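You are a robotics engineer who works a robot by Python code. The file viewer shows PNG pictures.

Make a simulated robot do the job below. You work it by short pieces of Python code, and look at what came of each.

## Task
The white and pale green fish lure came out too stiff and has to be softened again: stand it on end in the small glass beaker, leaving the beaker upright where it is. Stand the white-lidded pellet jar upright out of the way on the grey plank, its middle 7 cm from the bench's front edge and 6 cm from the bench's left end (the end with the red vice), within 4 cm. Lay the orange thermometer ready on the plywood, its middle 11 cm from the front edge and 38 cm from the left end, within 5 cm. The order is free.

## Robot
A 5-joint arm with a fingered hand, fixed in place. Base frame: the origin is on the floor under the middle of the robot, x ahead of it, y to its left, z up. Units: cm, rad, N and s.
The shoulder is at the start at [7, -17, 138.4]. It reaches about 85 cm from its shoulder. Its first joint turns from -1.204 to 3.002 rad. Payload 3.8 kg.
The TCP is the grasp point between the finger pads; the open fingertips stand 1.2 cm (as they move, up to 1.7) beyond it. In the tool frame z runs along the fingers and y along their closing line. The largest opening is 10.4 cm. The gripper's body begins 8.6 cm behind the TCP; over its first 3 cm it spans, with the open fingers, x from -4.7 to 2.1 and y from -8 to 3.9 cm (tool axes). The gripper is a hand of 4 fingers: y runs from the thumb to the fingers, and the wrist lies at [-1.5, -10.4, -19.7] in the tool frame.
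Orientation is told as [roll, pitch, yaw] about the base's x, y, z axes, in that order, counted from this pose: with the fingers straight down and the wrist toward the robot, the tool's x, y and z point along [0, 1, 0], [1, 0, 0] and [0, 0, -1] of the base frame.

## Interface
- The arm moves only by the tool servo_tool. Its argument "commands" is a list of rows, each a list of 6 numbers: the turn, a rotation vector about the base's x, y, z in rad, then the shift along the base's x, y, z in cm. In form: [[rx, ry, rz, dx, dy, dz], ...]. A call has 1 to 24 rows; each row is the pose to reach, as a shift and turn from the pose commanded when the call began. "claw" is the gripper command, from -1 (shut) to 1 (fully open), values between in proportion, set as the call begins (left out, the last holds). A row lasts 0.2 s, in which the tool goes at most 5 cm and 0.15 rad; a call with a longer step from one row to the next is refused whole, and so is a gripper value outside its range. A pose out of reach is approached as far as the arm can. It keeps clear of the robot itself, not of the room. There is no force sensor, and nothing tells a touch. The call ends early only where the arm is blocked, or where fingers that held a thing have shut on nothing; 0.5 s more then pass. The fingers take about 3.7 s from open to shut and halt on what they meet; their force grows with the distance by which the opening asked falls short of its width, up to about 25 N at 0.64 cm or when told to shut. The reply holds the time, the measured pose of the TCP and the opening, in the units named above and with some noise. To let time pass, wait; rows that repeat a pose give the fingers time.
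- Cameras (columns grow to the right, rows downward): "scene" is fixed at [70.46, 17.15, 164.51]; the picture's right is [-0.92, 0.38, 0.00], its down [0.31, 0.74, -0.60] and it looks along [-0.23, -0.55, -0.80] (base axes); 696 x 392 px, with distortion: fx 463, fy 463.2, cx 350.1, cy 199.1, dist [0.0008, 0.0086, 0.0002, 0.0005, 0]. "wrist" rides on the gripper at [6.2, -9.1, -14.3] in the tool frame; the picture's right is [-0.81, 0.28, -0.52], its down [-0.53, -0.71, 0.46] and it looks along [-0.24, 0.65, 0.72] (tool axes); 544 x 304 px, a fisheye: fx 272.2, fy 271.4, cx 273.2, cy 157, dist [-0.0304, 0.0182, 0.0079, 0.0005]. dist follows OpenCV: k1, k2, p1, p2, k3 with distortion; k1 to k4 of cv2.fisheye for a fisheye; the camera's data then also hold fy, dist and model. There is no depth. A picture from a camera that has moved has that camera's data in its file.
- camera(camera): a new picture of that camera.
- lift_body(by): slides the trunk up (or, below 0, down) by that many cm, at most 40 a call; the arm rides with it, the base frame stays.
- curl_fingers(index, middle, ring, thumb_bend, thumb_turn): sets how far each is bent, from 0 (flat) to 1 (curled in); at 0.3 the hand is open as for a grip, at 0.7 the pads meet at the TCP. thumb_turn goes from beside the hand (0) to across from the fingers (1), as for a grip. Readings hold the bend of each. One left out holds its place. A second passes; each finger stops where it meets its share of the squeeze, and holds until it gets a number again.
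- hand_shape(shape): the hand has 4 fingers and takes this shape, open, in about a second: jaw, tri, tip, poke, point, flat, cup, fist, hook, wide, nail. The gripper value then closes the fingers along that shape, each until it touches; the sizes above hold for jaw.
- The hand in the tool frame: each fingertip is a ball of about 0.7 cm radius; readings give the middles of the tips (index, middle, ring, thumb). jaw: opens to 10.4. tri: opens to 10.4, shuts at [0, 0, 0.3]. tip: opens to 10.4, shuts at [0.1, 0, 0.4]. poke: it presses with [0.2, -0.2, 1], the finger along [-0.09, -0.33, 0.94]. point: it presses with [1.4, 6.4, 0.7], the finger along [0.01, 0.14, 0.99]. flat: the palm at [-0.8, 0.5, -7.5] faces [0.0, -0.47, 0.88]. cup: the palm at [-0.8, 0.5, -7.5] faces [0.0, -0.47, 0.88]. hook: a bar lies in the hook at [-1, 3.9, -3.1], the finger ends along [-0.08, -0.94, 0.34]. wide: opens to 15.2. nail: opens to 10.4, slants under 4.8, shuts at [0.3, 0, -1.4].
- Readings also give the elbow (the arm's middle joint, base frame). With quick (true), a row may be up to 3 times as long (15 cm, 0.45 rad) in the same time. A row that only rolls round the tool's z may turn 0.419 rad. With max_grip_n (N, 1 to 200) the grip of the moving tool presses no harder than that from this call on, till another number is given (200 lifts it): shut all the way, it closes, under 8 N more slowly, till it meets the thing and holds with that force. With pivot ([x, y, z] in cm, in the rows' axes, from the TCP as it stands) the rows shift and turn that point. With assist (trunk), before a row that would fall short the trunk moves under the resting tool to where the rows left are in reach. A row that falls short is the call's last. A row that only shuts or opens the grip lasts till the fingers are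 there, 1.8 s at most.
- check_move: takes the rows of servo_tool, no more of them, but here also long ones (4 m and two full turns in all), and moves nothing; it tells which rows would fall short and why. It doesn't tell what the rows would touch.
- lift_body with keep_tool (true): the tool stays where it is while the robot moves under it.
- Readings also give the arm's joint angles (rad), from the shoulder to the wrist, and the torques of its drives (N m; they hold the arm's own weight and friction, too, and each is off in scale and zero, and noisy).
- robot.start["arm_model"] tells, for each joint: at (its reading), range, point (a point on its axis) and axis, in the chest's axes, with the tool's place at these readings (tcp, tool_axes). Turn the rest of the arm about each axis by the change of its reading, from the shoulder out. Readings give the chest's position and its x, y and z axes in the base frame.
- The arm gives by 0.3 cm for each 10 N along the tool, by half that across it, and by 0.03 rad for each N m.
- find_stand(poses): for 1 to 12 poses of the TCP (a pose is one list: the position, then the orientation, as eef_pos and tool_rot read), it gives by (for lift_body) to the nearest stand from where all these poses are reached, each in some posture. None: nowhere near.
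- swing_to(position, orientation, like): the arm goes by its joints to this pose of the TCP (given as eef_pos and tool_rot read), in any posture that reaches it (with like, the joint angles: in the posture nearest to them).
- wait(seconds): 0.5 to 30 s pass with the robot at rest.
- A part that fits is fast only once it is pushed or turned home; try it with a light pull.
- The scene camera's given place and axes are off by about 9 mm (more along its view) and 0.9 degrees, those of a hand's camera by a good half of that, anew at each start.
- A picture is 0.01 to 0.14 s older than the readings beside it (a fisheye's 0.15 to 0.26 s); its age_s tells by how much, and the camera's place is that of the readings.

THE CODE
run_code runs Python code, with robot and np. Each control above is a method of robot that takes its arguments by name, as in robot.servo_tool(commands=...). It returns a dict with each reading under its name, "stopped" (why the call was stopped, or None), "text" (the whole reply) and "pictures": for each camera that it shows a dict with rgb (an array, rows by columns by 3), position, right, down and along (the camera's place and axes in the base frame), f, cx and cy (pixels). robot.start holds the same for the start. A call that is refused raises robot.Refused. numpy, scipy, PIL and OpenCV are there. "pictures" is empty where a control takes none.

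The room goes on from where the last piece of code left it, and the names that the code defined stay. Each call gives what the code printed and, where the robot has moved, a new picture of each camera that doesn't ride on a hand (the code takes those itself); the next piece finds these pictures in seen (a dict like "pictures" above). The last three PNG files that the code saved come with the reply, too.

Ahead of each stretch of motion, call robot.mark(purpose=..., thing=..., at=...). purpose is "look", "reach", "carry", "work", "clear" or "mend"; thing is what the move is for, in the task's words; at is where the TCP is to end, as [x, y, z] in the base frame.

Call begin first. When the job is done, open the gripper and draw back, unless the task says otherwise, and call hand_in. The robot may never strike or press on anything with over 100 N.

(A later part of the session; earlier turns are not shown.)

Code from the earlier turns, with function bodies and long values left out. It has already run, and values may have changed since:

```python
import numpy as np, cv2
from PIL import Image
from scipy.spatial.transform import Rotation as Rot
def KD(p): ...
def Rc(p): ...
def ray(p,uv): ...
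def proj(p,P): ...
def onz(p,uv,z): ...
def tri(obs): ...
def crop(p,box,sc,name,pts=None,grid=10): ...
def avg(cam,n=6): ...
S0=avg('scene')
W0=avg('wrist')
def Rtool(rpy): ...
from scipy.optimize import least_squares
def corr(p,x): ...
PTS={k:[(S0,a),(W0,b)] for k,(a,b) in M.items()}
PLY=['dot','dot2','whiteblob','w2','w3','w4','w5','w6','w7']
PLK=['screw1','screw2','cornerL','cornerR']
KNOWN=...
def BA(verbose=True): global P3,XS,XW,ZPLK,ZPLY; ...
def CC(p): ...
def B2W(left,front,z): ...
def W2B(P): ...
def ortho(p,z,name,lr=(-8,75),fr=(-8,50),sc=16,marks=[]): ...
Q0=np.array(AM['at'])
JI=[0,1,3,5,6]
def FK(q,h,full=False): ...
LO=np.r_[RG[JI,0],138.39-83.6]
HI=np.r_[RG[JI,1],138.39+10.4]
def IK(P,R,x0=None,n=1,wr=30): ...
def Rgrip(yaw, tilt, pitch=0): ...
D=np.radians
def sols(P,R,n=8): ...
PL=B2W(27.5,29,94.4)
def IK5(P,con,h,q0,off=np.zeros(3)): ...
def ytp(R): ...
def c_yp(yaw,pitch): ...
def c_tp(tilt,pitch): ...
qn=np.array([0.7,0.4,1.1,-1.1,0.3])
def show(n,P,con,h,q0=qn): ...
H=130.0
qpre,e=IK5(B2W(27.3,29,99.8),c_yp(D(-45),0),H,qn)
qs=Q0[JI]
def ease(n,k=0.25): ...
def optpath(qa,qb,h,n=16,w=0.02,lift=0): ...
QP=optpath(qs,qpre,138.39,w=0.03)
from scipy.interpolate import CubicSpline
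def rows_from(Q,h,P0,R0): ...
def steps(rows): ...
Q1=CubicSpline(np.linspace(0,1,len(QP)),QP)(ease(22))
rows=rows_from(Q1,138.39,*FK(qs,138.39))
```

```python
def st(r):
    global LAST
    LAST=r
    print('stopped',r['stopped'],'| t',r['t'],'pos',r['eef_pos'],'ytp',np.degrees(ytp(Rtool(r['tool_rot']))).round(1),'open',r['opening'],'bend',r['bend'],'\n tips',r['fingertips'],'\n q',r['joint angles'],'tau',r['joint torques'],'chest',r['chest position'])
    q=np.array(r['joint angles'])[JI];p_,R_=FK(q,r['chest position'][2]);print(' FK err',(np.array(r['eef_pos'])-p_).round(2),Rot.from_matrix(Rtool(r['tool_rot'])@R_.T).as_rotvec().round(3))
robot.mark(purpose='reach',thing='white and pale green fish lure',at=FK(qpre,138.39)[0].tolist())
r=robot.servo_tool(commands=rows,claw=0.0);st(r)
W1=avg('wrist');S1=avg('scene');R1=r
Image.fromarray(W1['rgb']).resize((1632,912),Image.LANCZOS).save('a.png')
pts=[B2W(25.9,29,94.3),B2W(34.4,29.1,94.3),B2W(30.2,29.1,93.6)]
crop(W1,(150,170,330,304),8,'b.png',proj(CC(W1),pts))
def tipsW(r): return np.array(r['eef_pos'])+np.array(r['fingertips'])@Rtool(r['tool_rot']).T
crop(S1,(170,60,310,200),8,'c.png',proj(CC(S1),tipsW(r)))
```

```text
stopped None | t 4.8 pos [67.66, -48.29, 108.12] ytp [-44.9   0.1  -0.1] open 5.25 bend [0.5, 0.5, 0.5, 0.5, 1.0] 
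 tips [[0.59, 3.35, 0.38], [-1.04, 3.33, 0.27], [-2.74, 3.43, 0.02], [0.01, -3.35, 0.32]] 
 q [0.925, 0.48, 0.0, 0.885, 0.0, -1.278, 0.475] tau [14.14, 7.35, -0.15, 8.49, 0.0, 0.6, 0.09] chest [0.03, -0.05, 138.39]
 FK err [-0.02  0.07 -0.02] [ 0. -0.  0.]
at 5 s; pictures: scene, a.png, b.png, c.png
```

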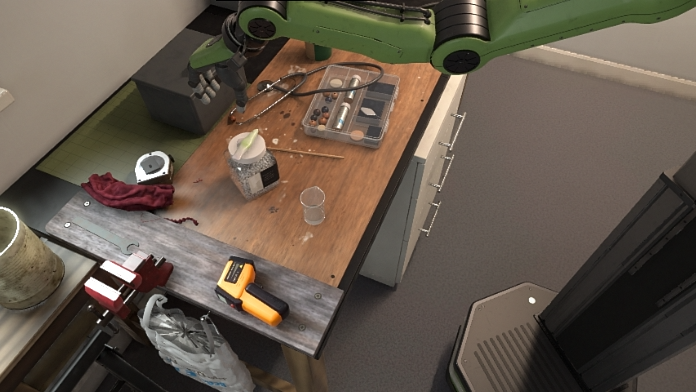

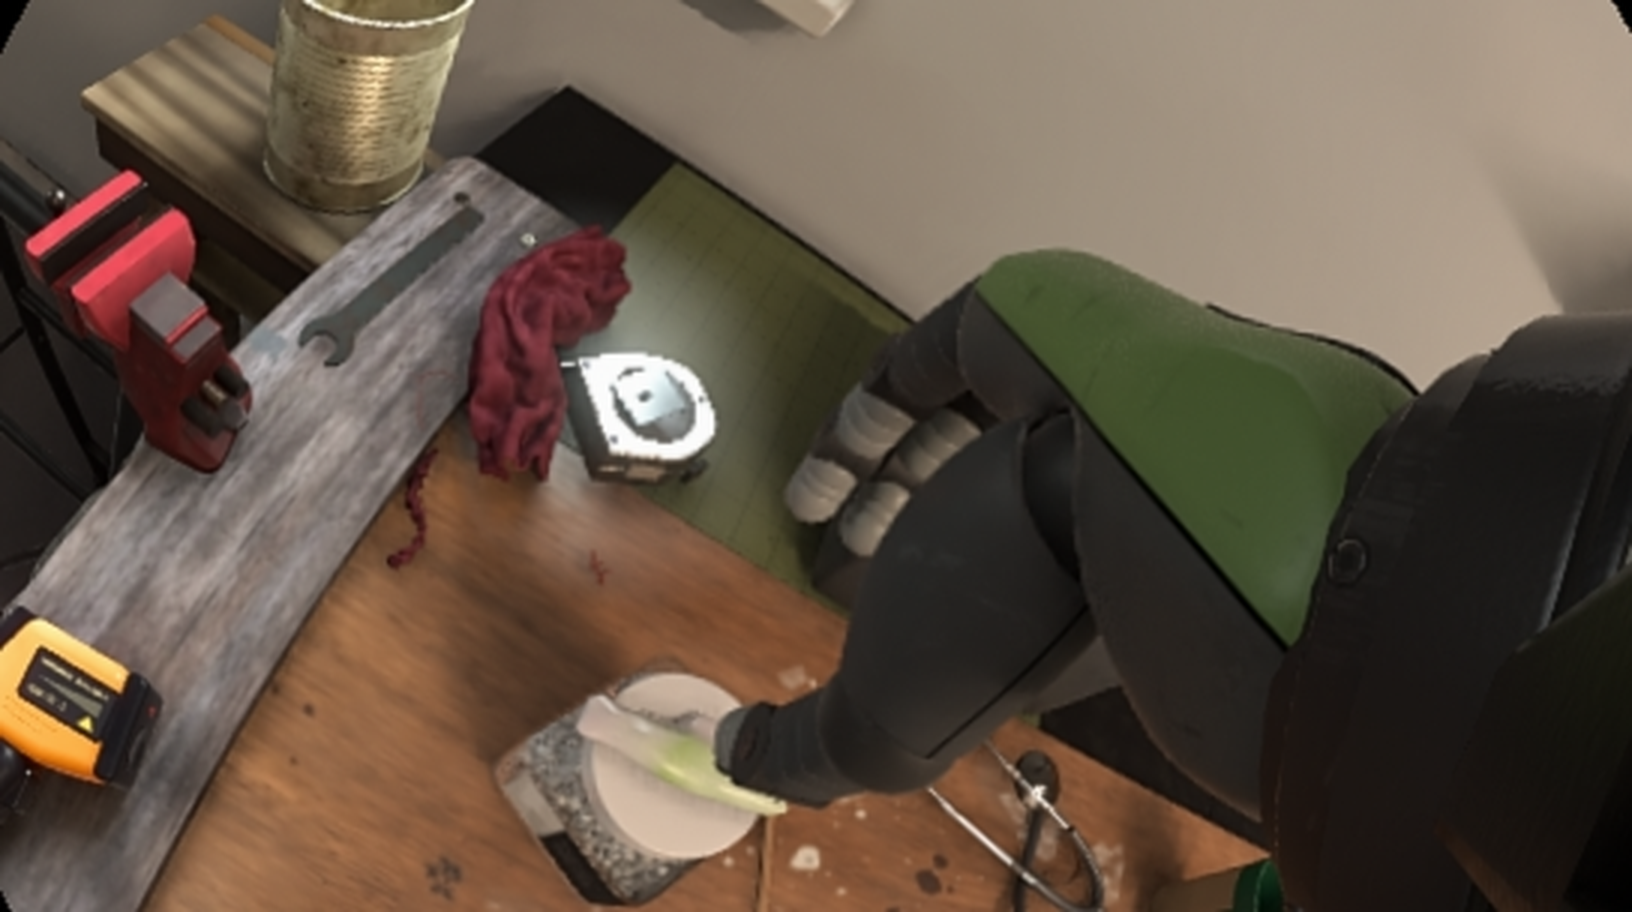

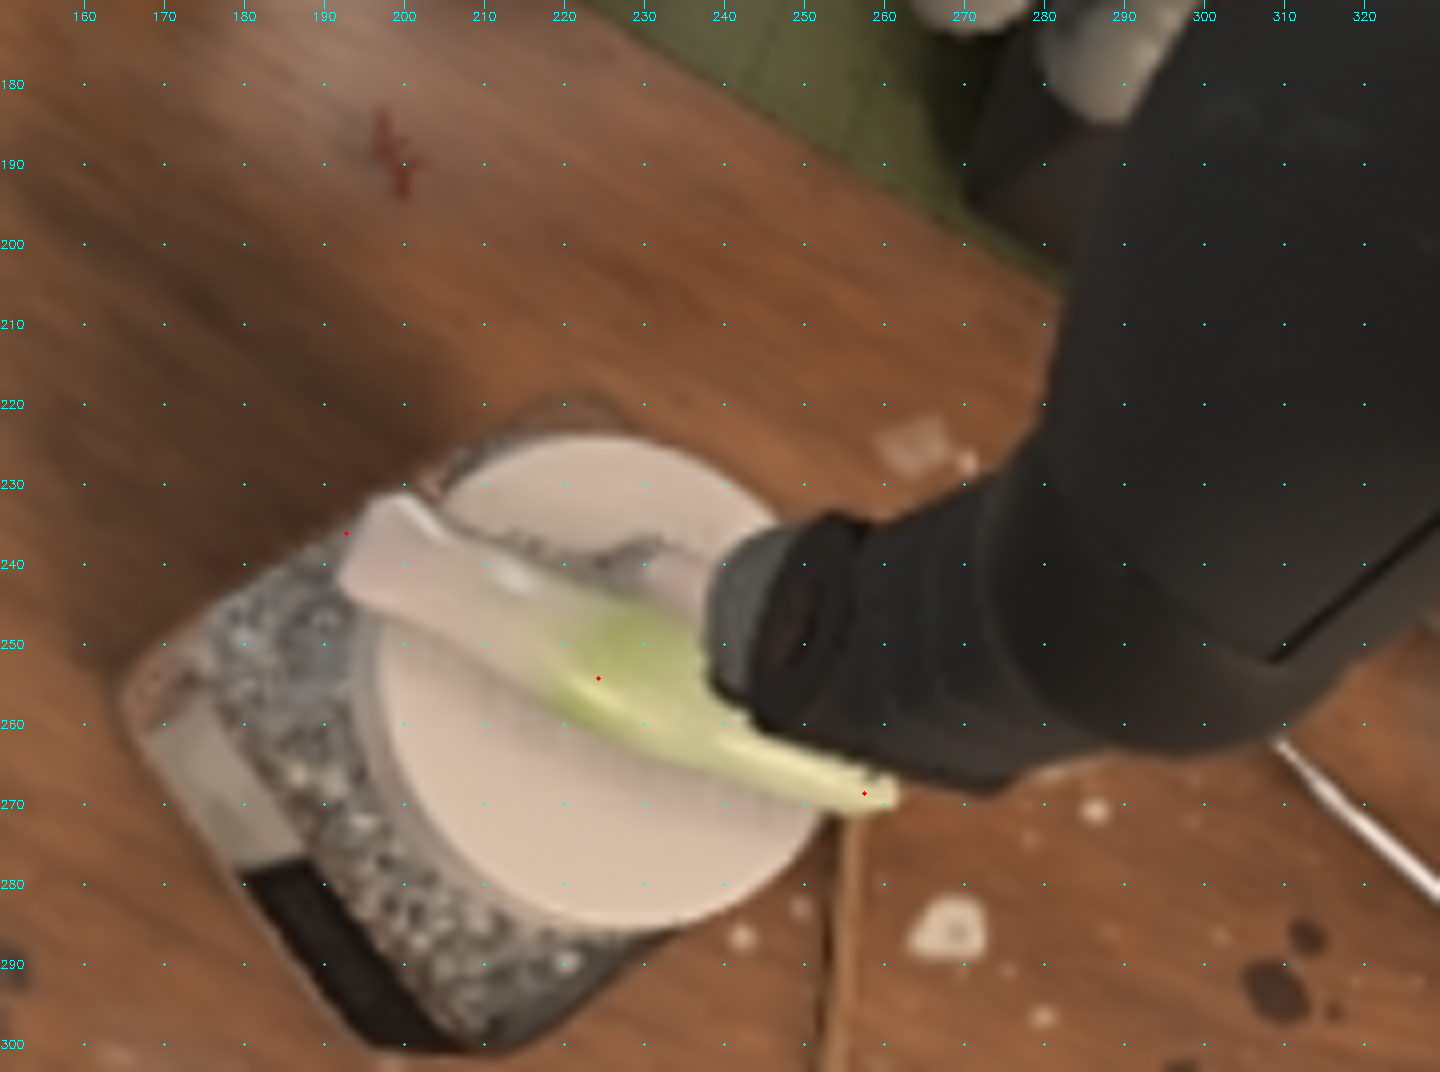

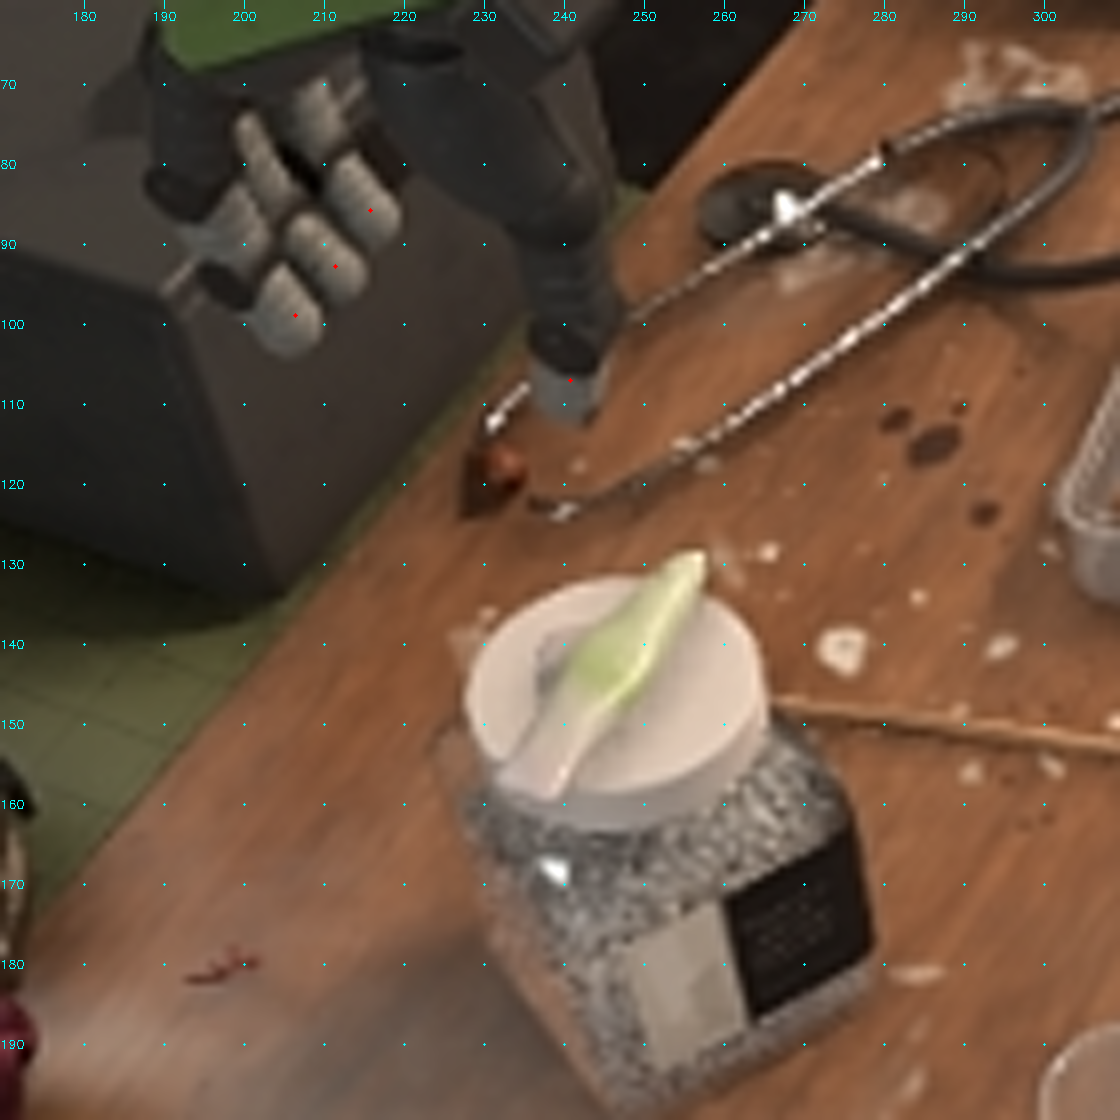

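```python
robot.mark(purpose='reach',thing='white and pale green fish lure',at=FK(qpre,H)[0].tolist())
r=robot.lift_body(by=H-138.39);st(r)
W2=avg('wrist');S2=avg('scene');R2=r
crop(W1,(180,215,275,295),14,'a.png',grid=5)
crop(W2,(200,170,330,304),9,'b.png')
crop(S2,(200,100,300,200),11,'c.png',proj(CC(S2),tipsW(r)))
```

```text
stopped None | t 6.4 pos [67.57, -48.34, 99.84] ytp [-45.    0.1   0.2] open 5.25 bend [0.5, 0.5, 0.5, 0.5, 1.0] 
 tips [[0.59, 3.35, 0.38], [-1.04, 3.33, 0.27], [-2.74, 3.43, 0.02], [0.01, -3.35, 0.32]] 
 q [0.92, 0.48, 0.0, 0.895, 0.0, -1.281, 0.478] tau [13.99, 7.11, 0.36, 7.67, -0.05, 0.61, 0.11] chest [-0.07, -0.03, 130.15]
 FK err [-0.08 -0.04 -0.1 ] [-0. -0. -0.]
at 6 s; pictures: scene, a.png, b.png, c.png
```

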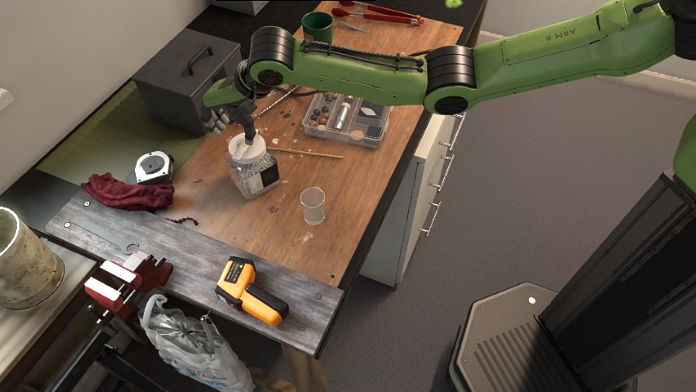

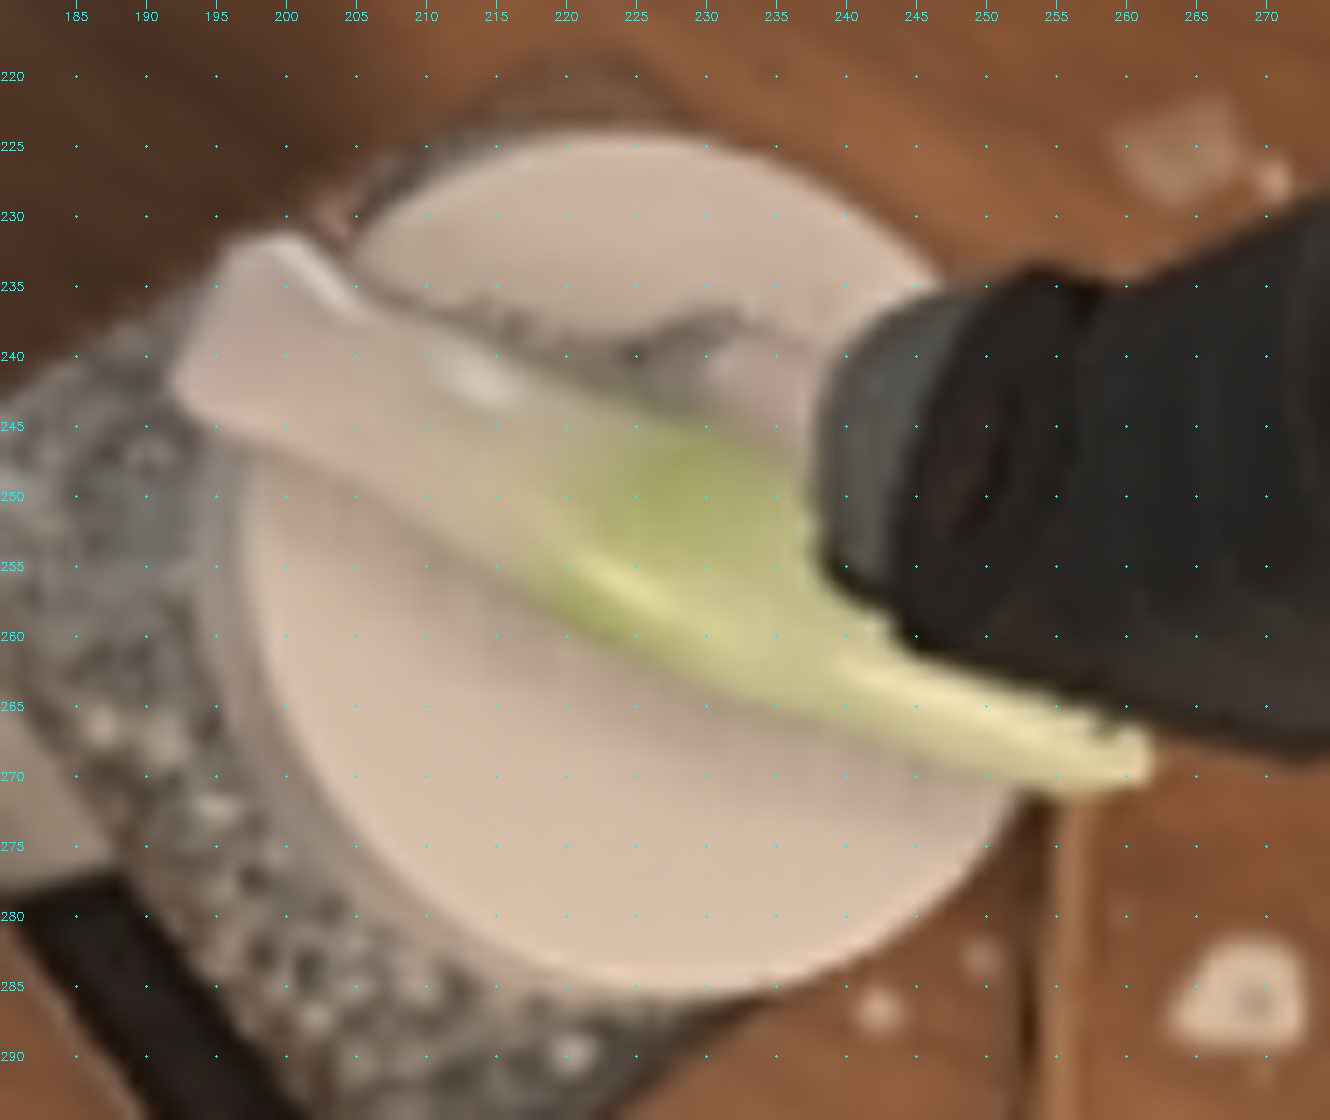

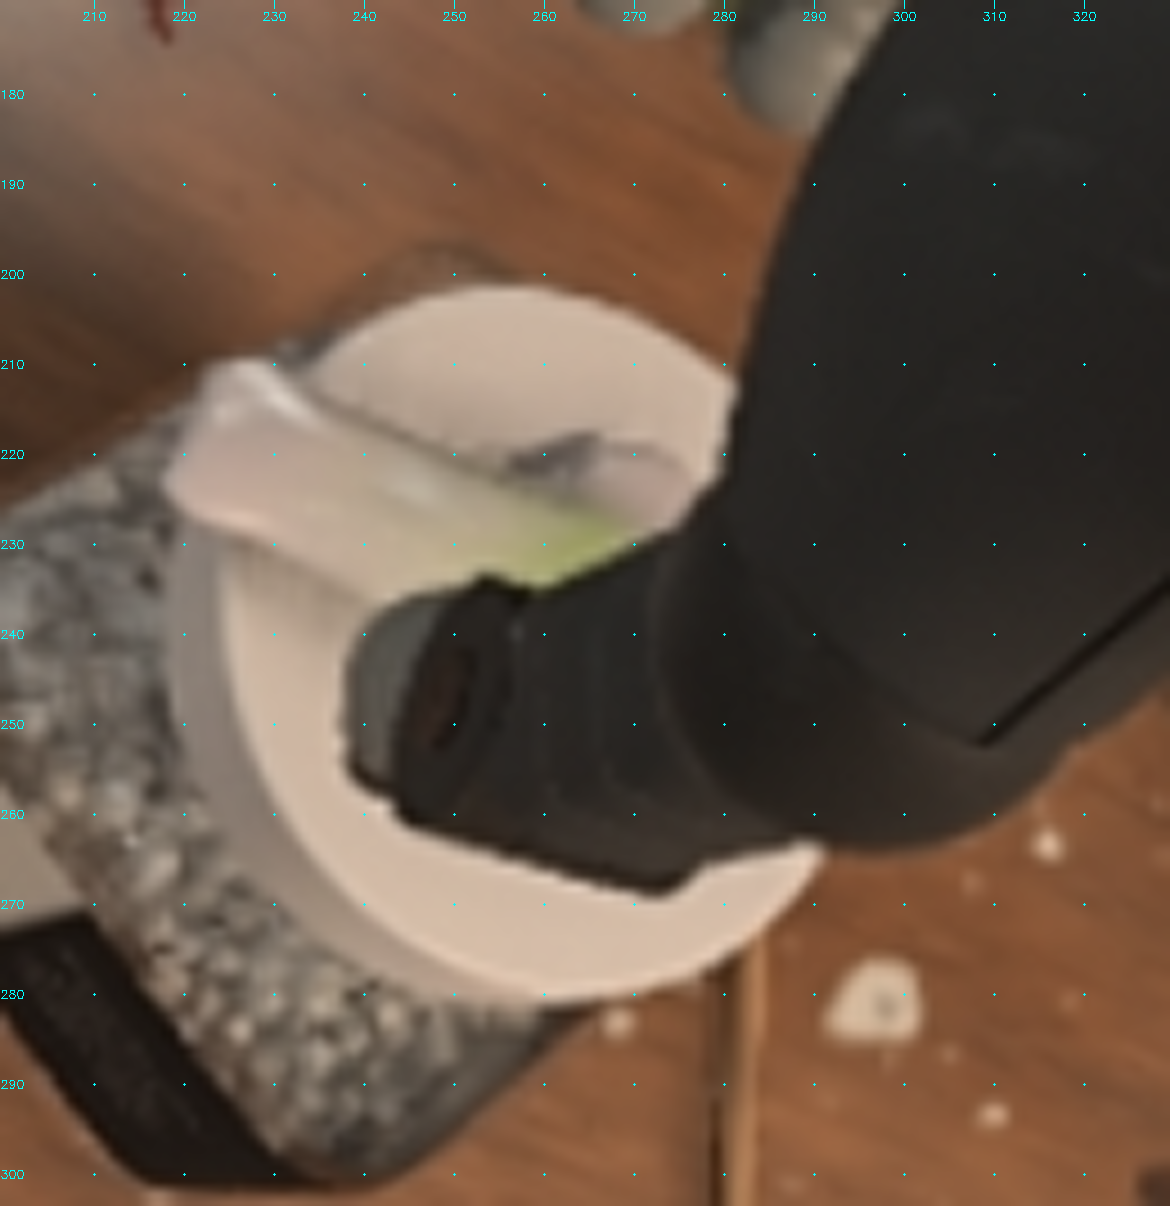

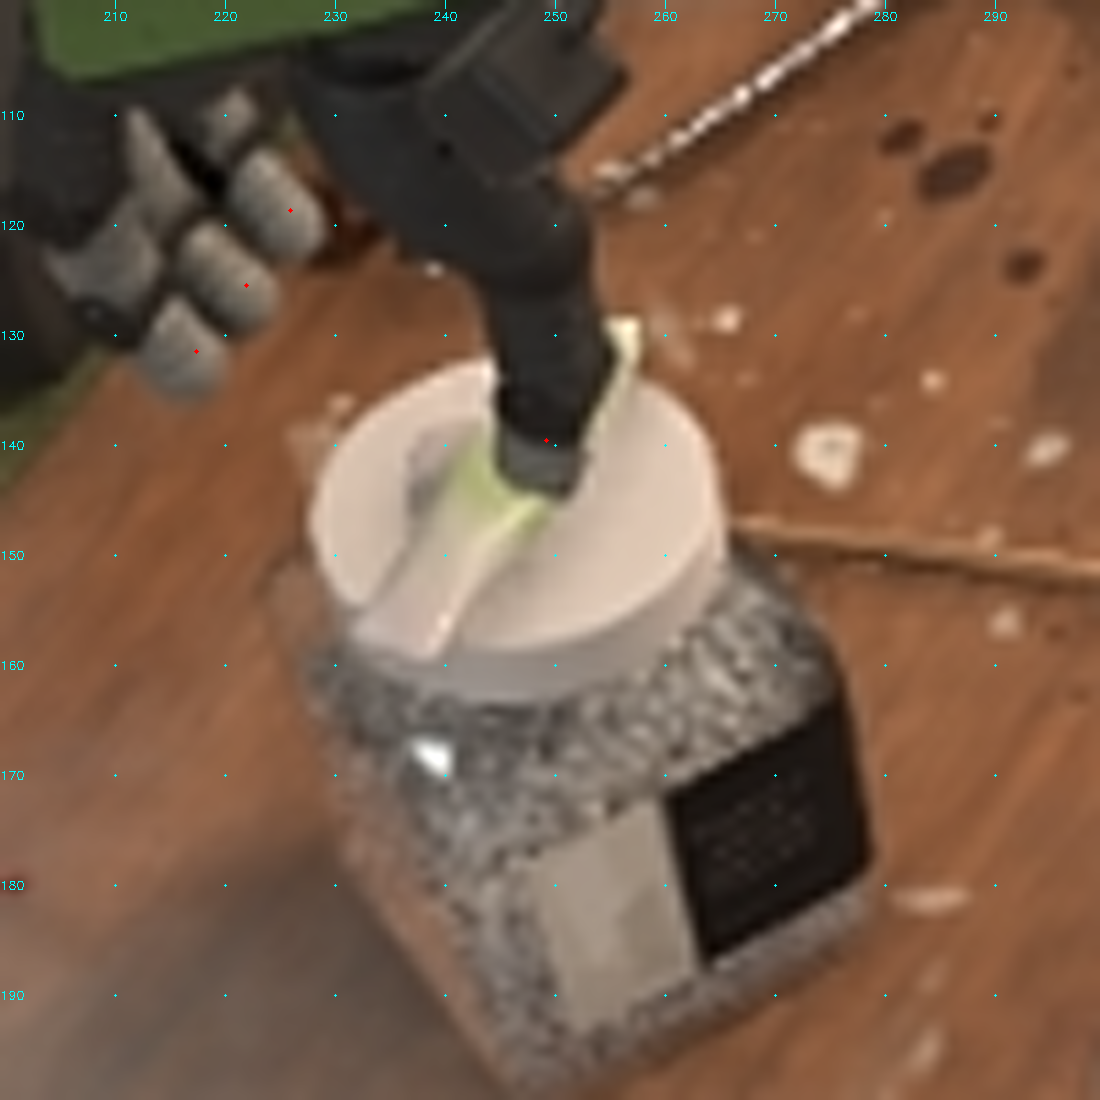

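```python
PTS['whiteblob']+=[(W1,(268.5,286)),(W2,(297,281))]
PTS['w4']+=[(W1,(280,296.5)),(W2,(310,293.3))]
PTS['w5']=[(S0,(265.7,128.6)),(W0,(375.5,258.3)),(W1,(286.4,270.8)),(W2,(316,263.4))];PLY.append('w5')
PTS['tri']+=[(W1,(28.5,241))]
PTS['screw3']=[(S0,(67.2,224.8)),(W1,(153.7,65.7))];PTS['screw4']=[(S0,(86.5,203.5)),(W1,(176,79.5))];PLK+=['screw3','screw4']
PTS['label']=[(S0,(260,171.8)),(W1,(188,276.6)),(W2,(209,270.7))]
t1,t2=tipsW(R1),tipsW(R2)
KNOWN+=[(S1,(205.3,99.3),t1[0],1),(S1,(211,93),t1[1],1),(S1,(215.3,86),t1[2],1),(S1,(240.3,107.7),t1[3],1),
(S2,(216.2,132),t2[0],1),(S2,(221,125.5),t2[1],1),(S2,(225.2,119.3),t2[2],1),(S2,(248.7,140.3),t2[3],1)]
BA();Sc=CC(S0)
cL=P3['cornerL']
lid=[(S0,[(227.8,147),(230,139.5),(235,135),(240,132.7),(247,131.7),(260,135),(264,141),(264,148.5),(260,153.5),(255,156.6),(247,158.4)]),
(W1,[(210,227.3),(215,225),(223,223.9),(230,225),(240,229.5),(246,235),(197.3,252),(199,263),(205,275),(215,283),(227,285.7),(240,283),(250,275)]),
(W2,[(240,206),(248,202.2),(256,201.2),(270,204),(280,211),(224,238),(226,253),(232,266),(245,277),(262,281),(280,275),(290,265)])]
def fitcirc(obs,x0):
    rs=[ray(CC(p),uv) for p,l in obs for uv in l]
    f=lambda x:[np.linalg.norm((o+d*(x[2]-o[2])/d[2])[:2]-x[:2])-x[3] for o,d in rs]
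    o=least_squares(f,x0);print('circ',o.x,W2B(o.x[:3]),np.std(o.fun));return o.x
LID=fitcirc(lid,[65.7,-50.2,93.6,3.7])
for n,o in {'tailfar':[(S0,(231.7,156.7)),(W1,(197.5,231.8)),(W2,(224,210))],'tailnear':[(S0,(238.5,159.3)),(W1,(192.3,243)),(W2,(218.3,224.5))],'nose':[(S0,(257,128.5)),(W1,(261.5,269))],'green':[(S0,(244,143)),(W1,(228,250))],'fin':[(S0,(237,143)),(W1,(231,237.5)),(W2,(265,218.5))]}.items():
    X,e=tri([(CC(p),uv) for p,uv in o]);print(n,X,W2B(X),np.round(e,2))
print('tcp',W2B(R2['eef_pos']))
for nm,p_ in (('a',S0),('b',W1),('c',W2)): ortho(CC(p_),LID[2]+0.7,nm+'.png',lr=(24,37),fr=(24,35),sc=60)
```

```text
screw1 [ 62.16 -18.47  83.45] [[-0.1, 0.4], [0.1, 0.4]]
screw2 [ 66.78 -13.89  83.44] [[-0.1, 0.1], [0.0, 0.2]]
dot [ 57.86 -22.05  81.78] [[-0.1, 0.3], [0.1, 0.2]]
cornerL [66.56 -8.59 83.44] [[-0.0, 0.1], [0.0, 0.1]]
cornerR [ 57.19 -17.75  83.41] [[0.4, -0.1], [0.2, -0.3]]
dot2 [ 62.86 -31.6   81.78] [[-0.1, 0.3], [0.0, 0.3]]
stickend [ 44.5  -49.7   82.02] [[-0.1, -0.3], [-0.3, -0.0]]
whiteblob [ 57.82 -60.94  81.77] [[-0.1, -0.3], [0.4, -0.1], [0.1, -0.6], [-0.4, 0.9]]
tri [ 73.58 -27.61  87.45] [[0.3, -0.5], [-0.4, 0.4], [-0.3, -0.5]]
w2 [ 51.07 -55.03  81.77] [[0.1, 0.1], [0.1, -0.0]]
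w3 [ 53.35 -59.21  81.77] [[0.1, 0.1], [0.2, -0.0]]
w4 [ 55.06 -62.22  81.77] [[-0.1, -0.1], [0.2, -0.3], [0.4, -0.4], [-0.3, 0.7]]
w6 [ 55.72 -54.74  81.77] [[0.1, -0.0], [0.1, -0.1]]
w7 [ 53.44 -54.14  81.78] [[-0.1, -0.0], [-0.1, 0.0]]
w5 [ 58.78 -65.7   81.78] [[-0.1, -0.0], [0.0, 0.0], [0.4, -0.6], [-0.4, 0.6]]
screw3 [104.34 -52.48  83.42] [[0.2, -0.2], [-0.1, -0.4]]
screw4 [100.35 -56.64  83.42] [[0.1, -0.1], [-0.1, -0.2]]
label [ 64.49 -46.35  89.41] [[-0.3, -0.1], [0.3, -0.6], [-0.3, 0.6]]
known [ 0.2 -0.1]
known [-0.8 -0.7]
known [ 0.1 -0.5]
known [-0.2 -1. ]
known [ 0.  -0.1]
known [ 3.9 -3.4]
known [0.3 0.2]
known [-0.4  0.4]
known [-0.3  0.3]
known [-0.2 -0.3]
known [0.4 0.2]
known [0.1 0.7]
known [-0.1  0.1]
known [-0.2 -0.2]
XS [-0.24  0.74  0.51 -0.01  0.   -0.01] XW [ 0.18  0.01 -0.54 -0.    0.01  0.01] z 81.7742308652041 83.4298197386606 cost 19.058947962656163
sd [0.28 0.33 0.29 0.   0.   0.   0.11 0.11 0.19 0.   0.   0.   0.19 0.17 0.16 0.15 0.18]
circ [ 65.46 -50.54  93.76   3.75] [30.34 29.   93.76] 0.08663053785090664
tailfar [ 68.97 -47.82  94.43] [25.93 29.53 94.43] [0.05 0.08 0.03]
tailnear [ 67.92 -46.85  94.26] [25.99 28.11 94.26] [0.02 0.06 0.06]
nose [ 62.27 -53.71  94.27] [34.84 29.   94.27] [0.01 0.01]
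green [ 65.85 -50.47  94.5 ] [30.01 29.22 94.5 ] [0.02 0.02]
fin [ 67.18 -51.81  93.75] [30.01 31.11 93.75] [0.09 0.01 0.1 ]
tcp [27.29 28.92 99.84]
at 6 s; pictures: a.png, b.png, c.png
```

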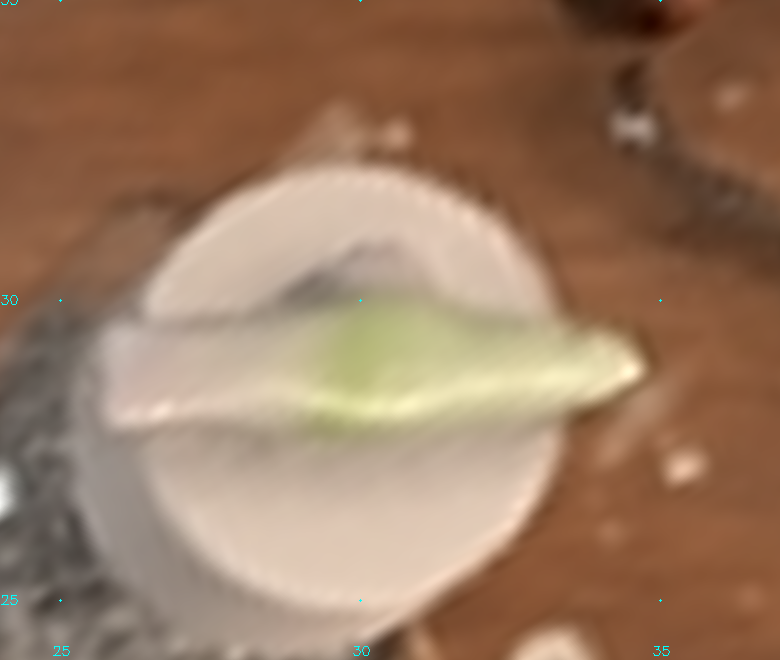

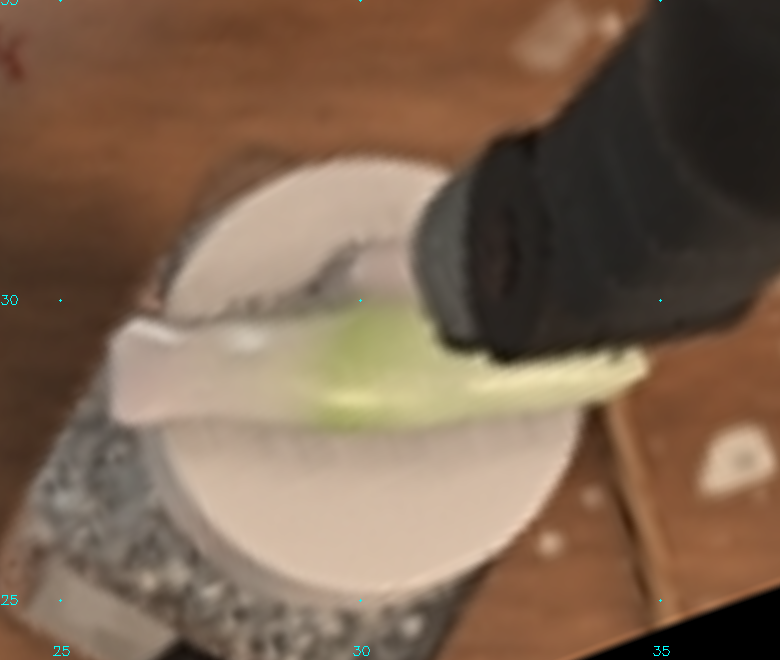

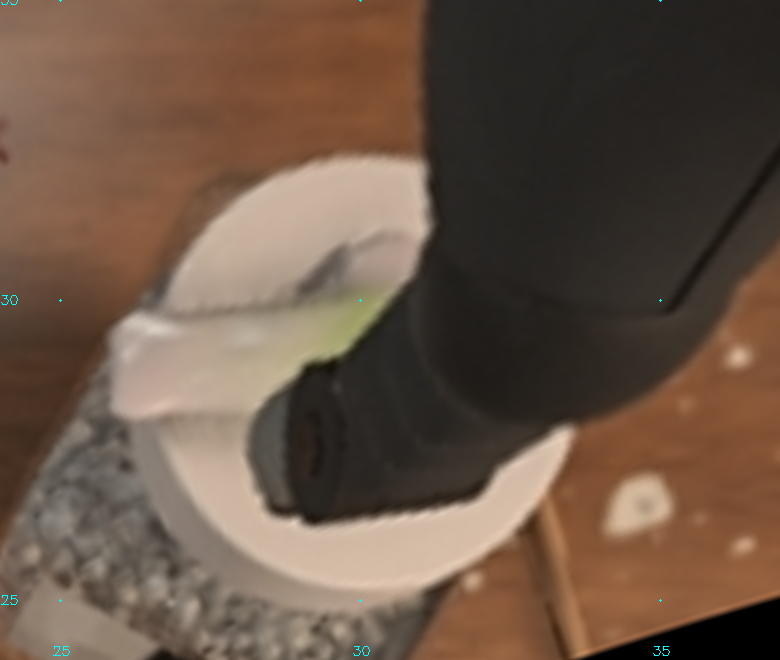

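```python
H=130.1;QC=qpre.copy()
def line(Pa,Pb,conf,n,q0,k=0.35):
    Q=[];q=q0
    for a in ease(n,k):
        q,e=IK5(Pa+(Pb-Pa)*a,conf(a),H,q);assert e<0.1,(a,e);Q.append(q)
    return np.array(Q)
def go(Q,chk=False,**kw):
    global QC
    rows=rows_from(Q,H,*FK(QC,H));print('steps',np.round(steps(rows),3))
    c=robot.check_move(commands=rows)['text']
    if chk or not c.startswith('every row'): print(c);return None
    r=robot.servo_tool(commands=rows,**kw);QC=np.array(Q[-1]);st(r);print(' aim',FK(QC,H)[0],'bench',W2B(r['eef_pos']));return r
PG=B2W(27.25,28.85,94.92)
Q=line(FK(QC,H)[0],PG,lambda a:c_yp(D(-45),0),7,QC)
robot.mark(purpose='reach',thing='white and pale green fish lure',at=PG.tolist())
r=go(Q,claw=-0.4,max_grip_n=9)
W3=avg('wrist');S3=avg('scene');R3=r
crop(W3,(210,150,340,290),8,'b.png',proj(CC(W3),tipsW(r)))
crop(S3,(210,110,290,190),13,'c.png',proj(CC(S3),tipsW(r)))
```

```text
steps [0.95 0.  ]
stopped None | t 8.2 pos [67.56, -48.13, 94.98] ytp [-44.9  -0.4   0. ] open 3.13 bend [0.58, 0.58, 0.58, 0.59, 1.0] 
 tips [[0.59, 2.17, 0.45], [-1.1, 2.31, 0.39], [-2.75, 2.32, -0.02], [-0.06, -2.27, 0.36]] 
 q [0.881, 0.464, 0.0, 0.798, 0.0, -1.147, 0.504] tau [12.58, 7.36, 0.07, 7.49, -0.09, 0.11, 0.16] chest [-0.06, -0.04, 130.15]
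 FK err [-0.05  0.06 -0.04] [ 0. -0. -0.]
 aim [ 67.55 -48.26  94.92] bench [27.15 28.77 94.98]
at 8 s; pictures: scene, b.png, c.png
```

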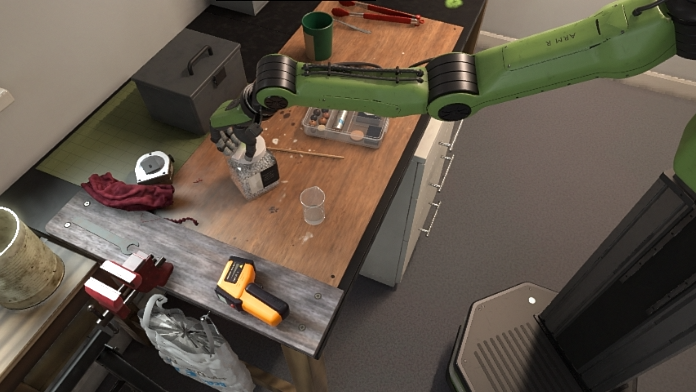

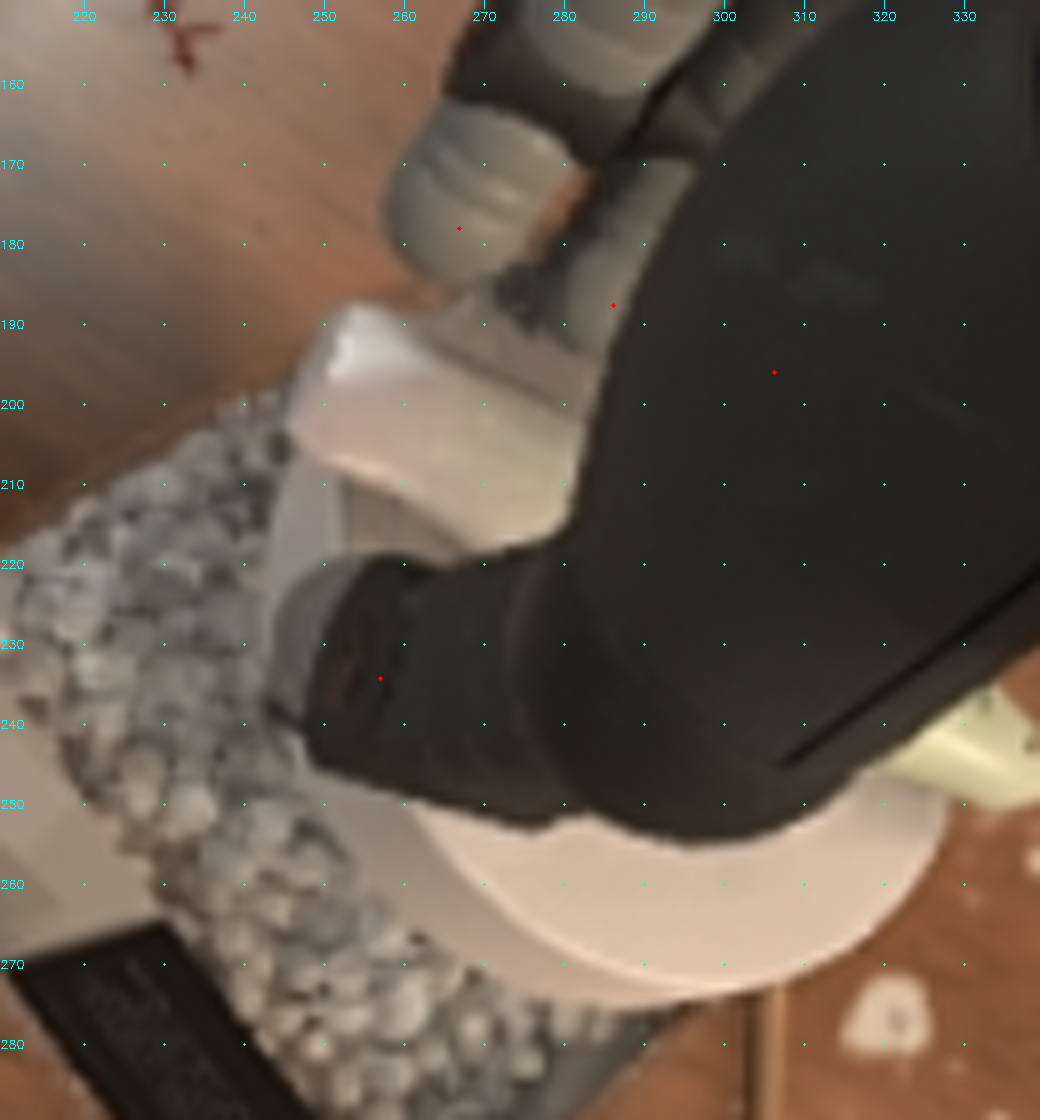

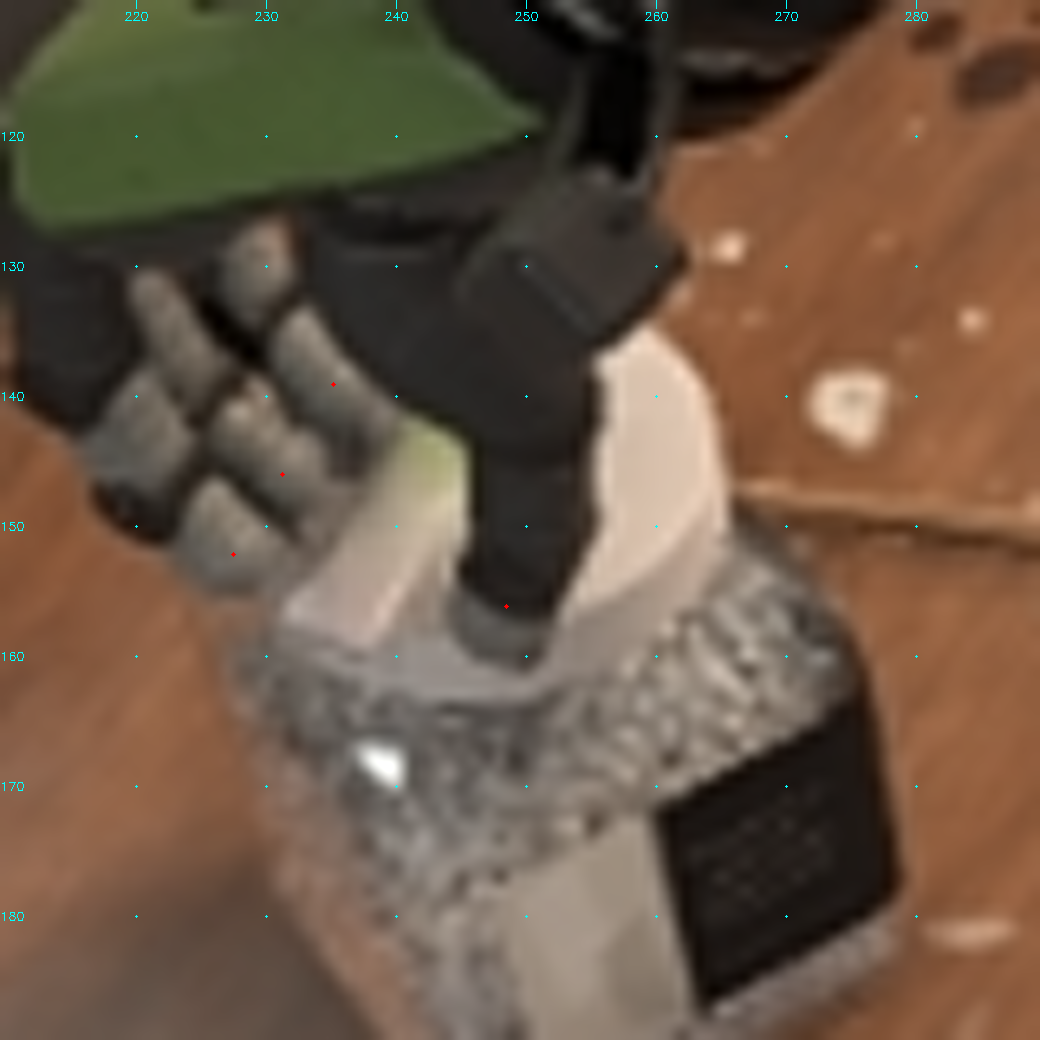

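```python
X,e=tri([(CC(p),uv) for p,uv in [(S0,(238.5,159.3)),(W1,(192.3,243)),(W2,(218.3,224.5)),(W3,(246,204.5))]]);print(W2B(X),e,tipsW(R3))
robot.mark(purpose='reach',thing='white and pale green fish lure',at=PG.tolist())
r=robot.curl_fingers(index=0.72,middle=0.70,ring=0.35,thumb_bend=0.72);st(r)
W4=avg('wrist');S4=avg('scene');R4=r
crop(W4,(210,140,360,290),7,'b.png',proj(CC(W4),tipsW(r)))
crop(S4,(210,110,290,190),13,'c.png',proj(CC(S4),tipsW(r)))
```

```text
[25.93 28.1  94.37] [np.float64(0.05726609732573915), np.float64(0.09321560247904268), np.float64(0.04821117819840916), np.float64(0.12487357570783508)] [[ 69.52 -49.24  94.53]
 [ 68.42 -50.54  94.58]
 [ 67.26 -51.72  94.98]
 [ 65.91 -46.57  94.62]]
stopped None | t 9.3 pos [67.46, -48.07, 94.91] ytp [-44.9  -0.4   0. ] open 1.96 bend [0.64, 0.59, 0.44, 0.64, 1.0] 
 tips [[0.69, 1.46, 0.4], [-1.21, 2.15, 0.43], [-2.67, 3.91, 0.16], [0.01, -1.91, 0.38]] 
 q [0.878, 0.464, 0.0, 0.805, 0.0, -1.152, 0.506] tau [12.22, 8.52, 0.0, 6.58, -0.02, 0.34, 0.08] chest [0.01, 0.1, 130.29]
 FK err [-0.1   0.07 -0.28] [ 0. -0.  0.]
at 9 s; pictures: scene, b.png, c.png
```

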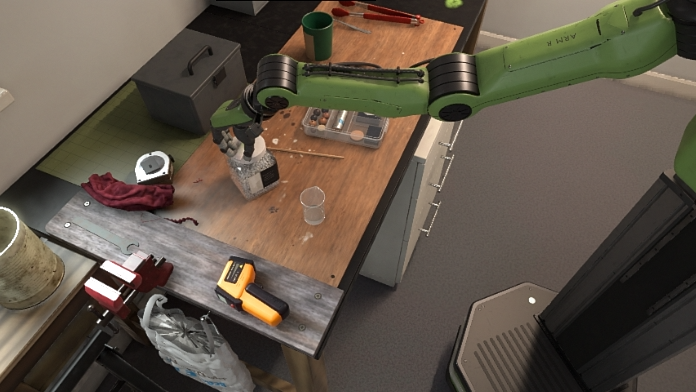

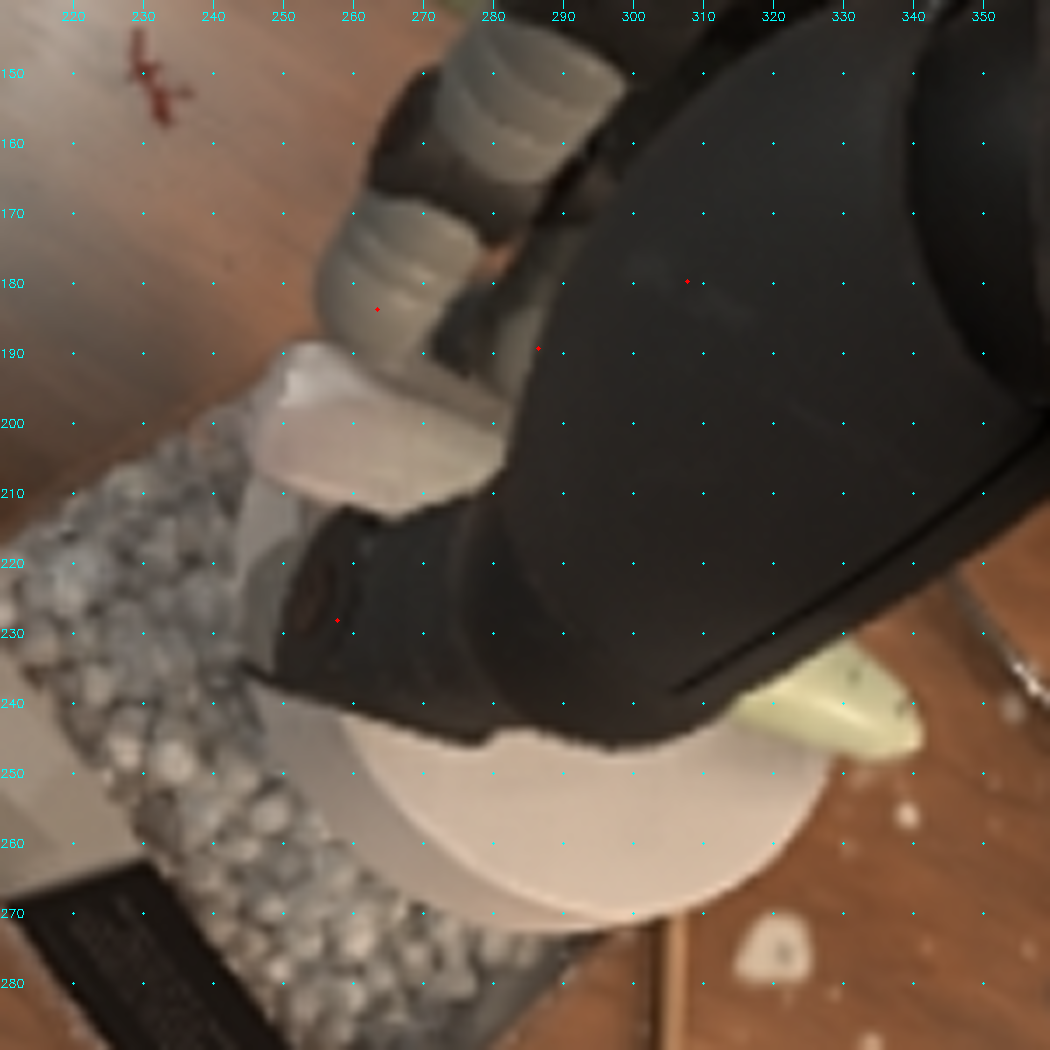

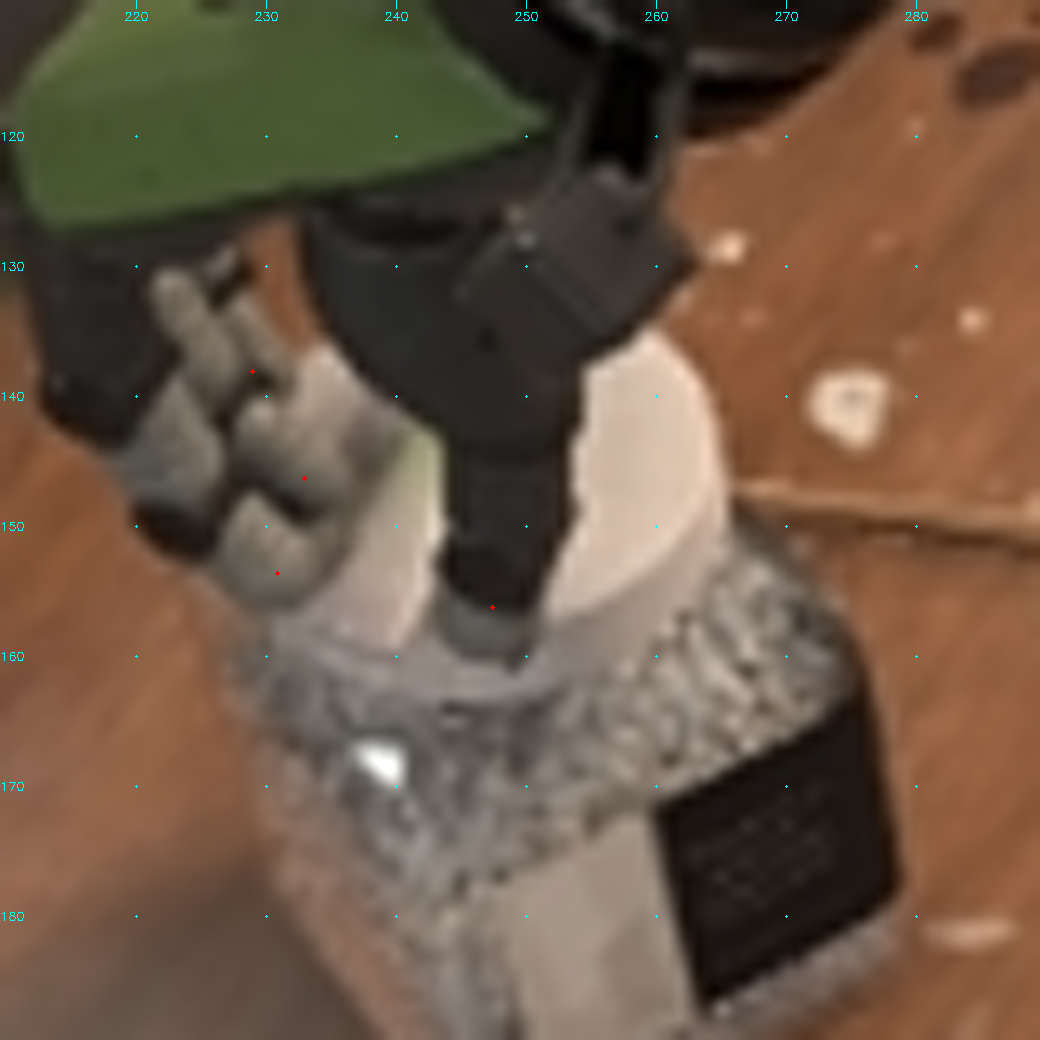

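```python
PG2=PG+[0,0,0.2]
robot.mark(purpose='reach',thing='white and pale green fish lure',at=PG2.tolist())
Q=line(PG,PG2,lambda a:c_yp(D(-45),0),3,QC)
r=go(Q)
W4=avg('wrist');S4=avg('scene');R4=r
crop(W4,(210,140,360,290),7,'b.png',proj(CC(W4),tipsW(r)))
crop(S4,(210,110,290,190),13,'c.png',proj(CC(S4),tipsW(r)))
print(robot.check_move(commands=[[0]*6])['text'])
```

```text
steps [0.09 0.  ]
stopped None | t 11.1 pos [67.51, -48.15, 95.03] ytp [-44.9  -0.4  -0.1] open 0.51 bend [0.68, 0.6, 0.35, 0.69, 1.0] 
 tips [[0.6, 1.02, 0.44], [-1.21, 1.92, 0.5], [-2.62, 5.33, 0.0], [-0.19, -0.77, 0.18]] 
 q [0.883, 0.464, 0.0, 0.799, 0.0, -1.152, 0.504] tau [13.08, 5.98, -0.17, 7.43, -0.07, 0.3, 0.06] chest [-0.04, 0.04, 130.05]
 FK err [-0.1   0.02 -0.  ] [ 0. -0.  0.]
 aim [ 67.55 -48.26  95.12] bench [27.2  28.75 95.03]
every row is in reach
fingertips at the last pose, as now bent (base frame): [[68.7, -48.5, 94.6], [68.0, -50.4, 94.5], [69.4, -53.9, 95.0], [66.8, -47.8, 94.8]]
at 11 s; pictures: scene, b.png, c.png
```

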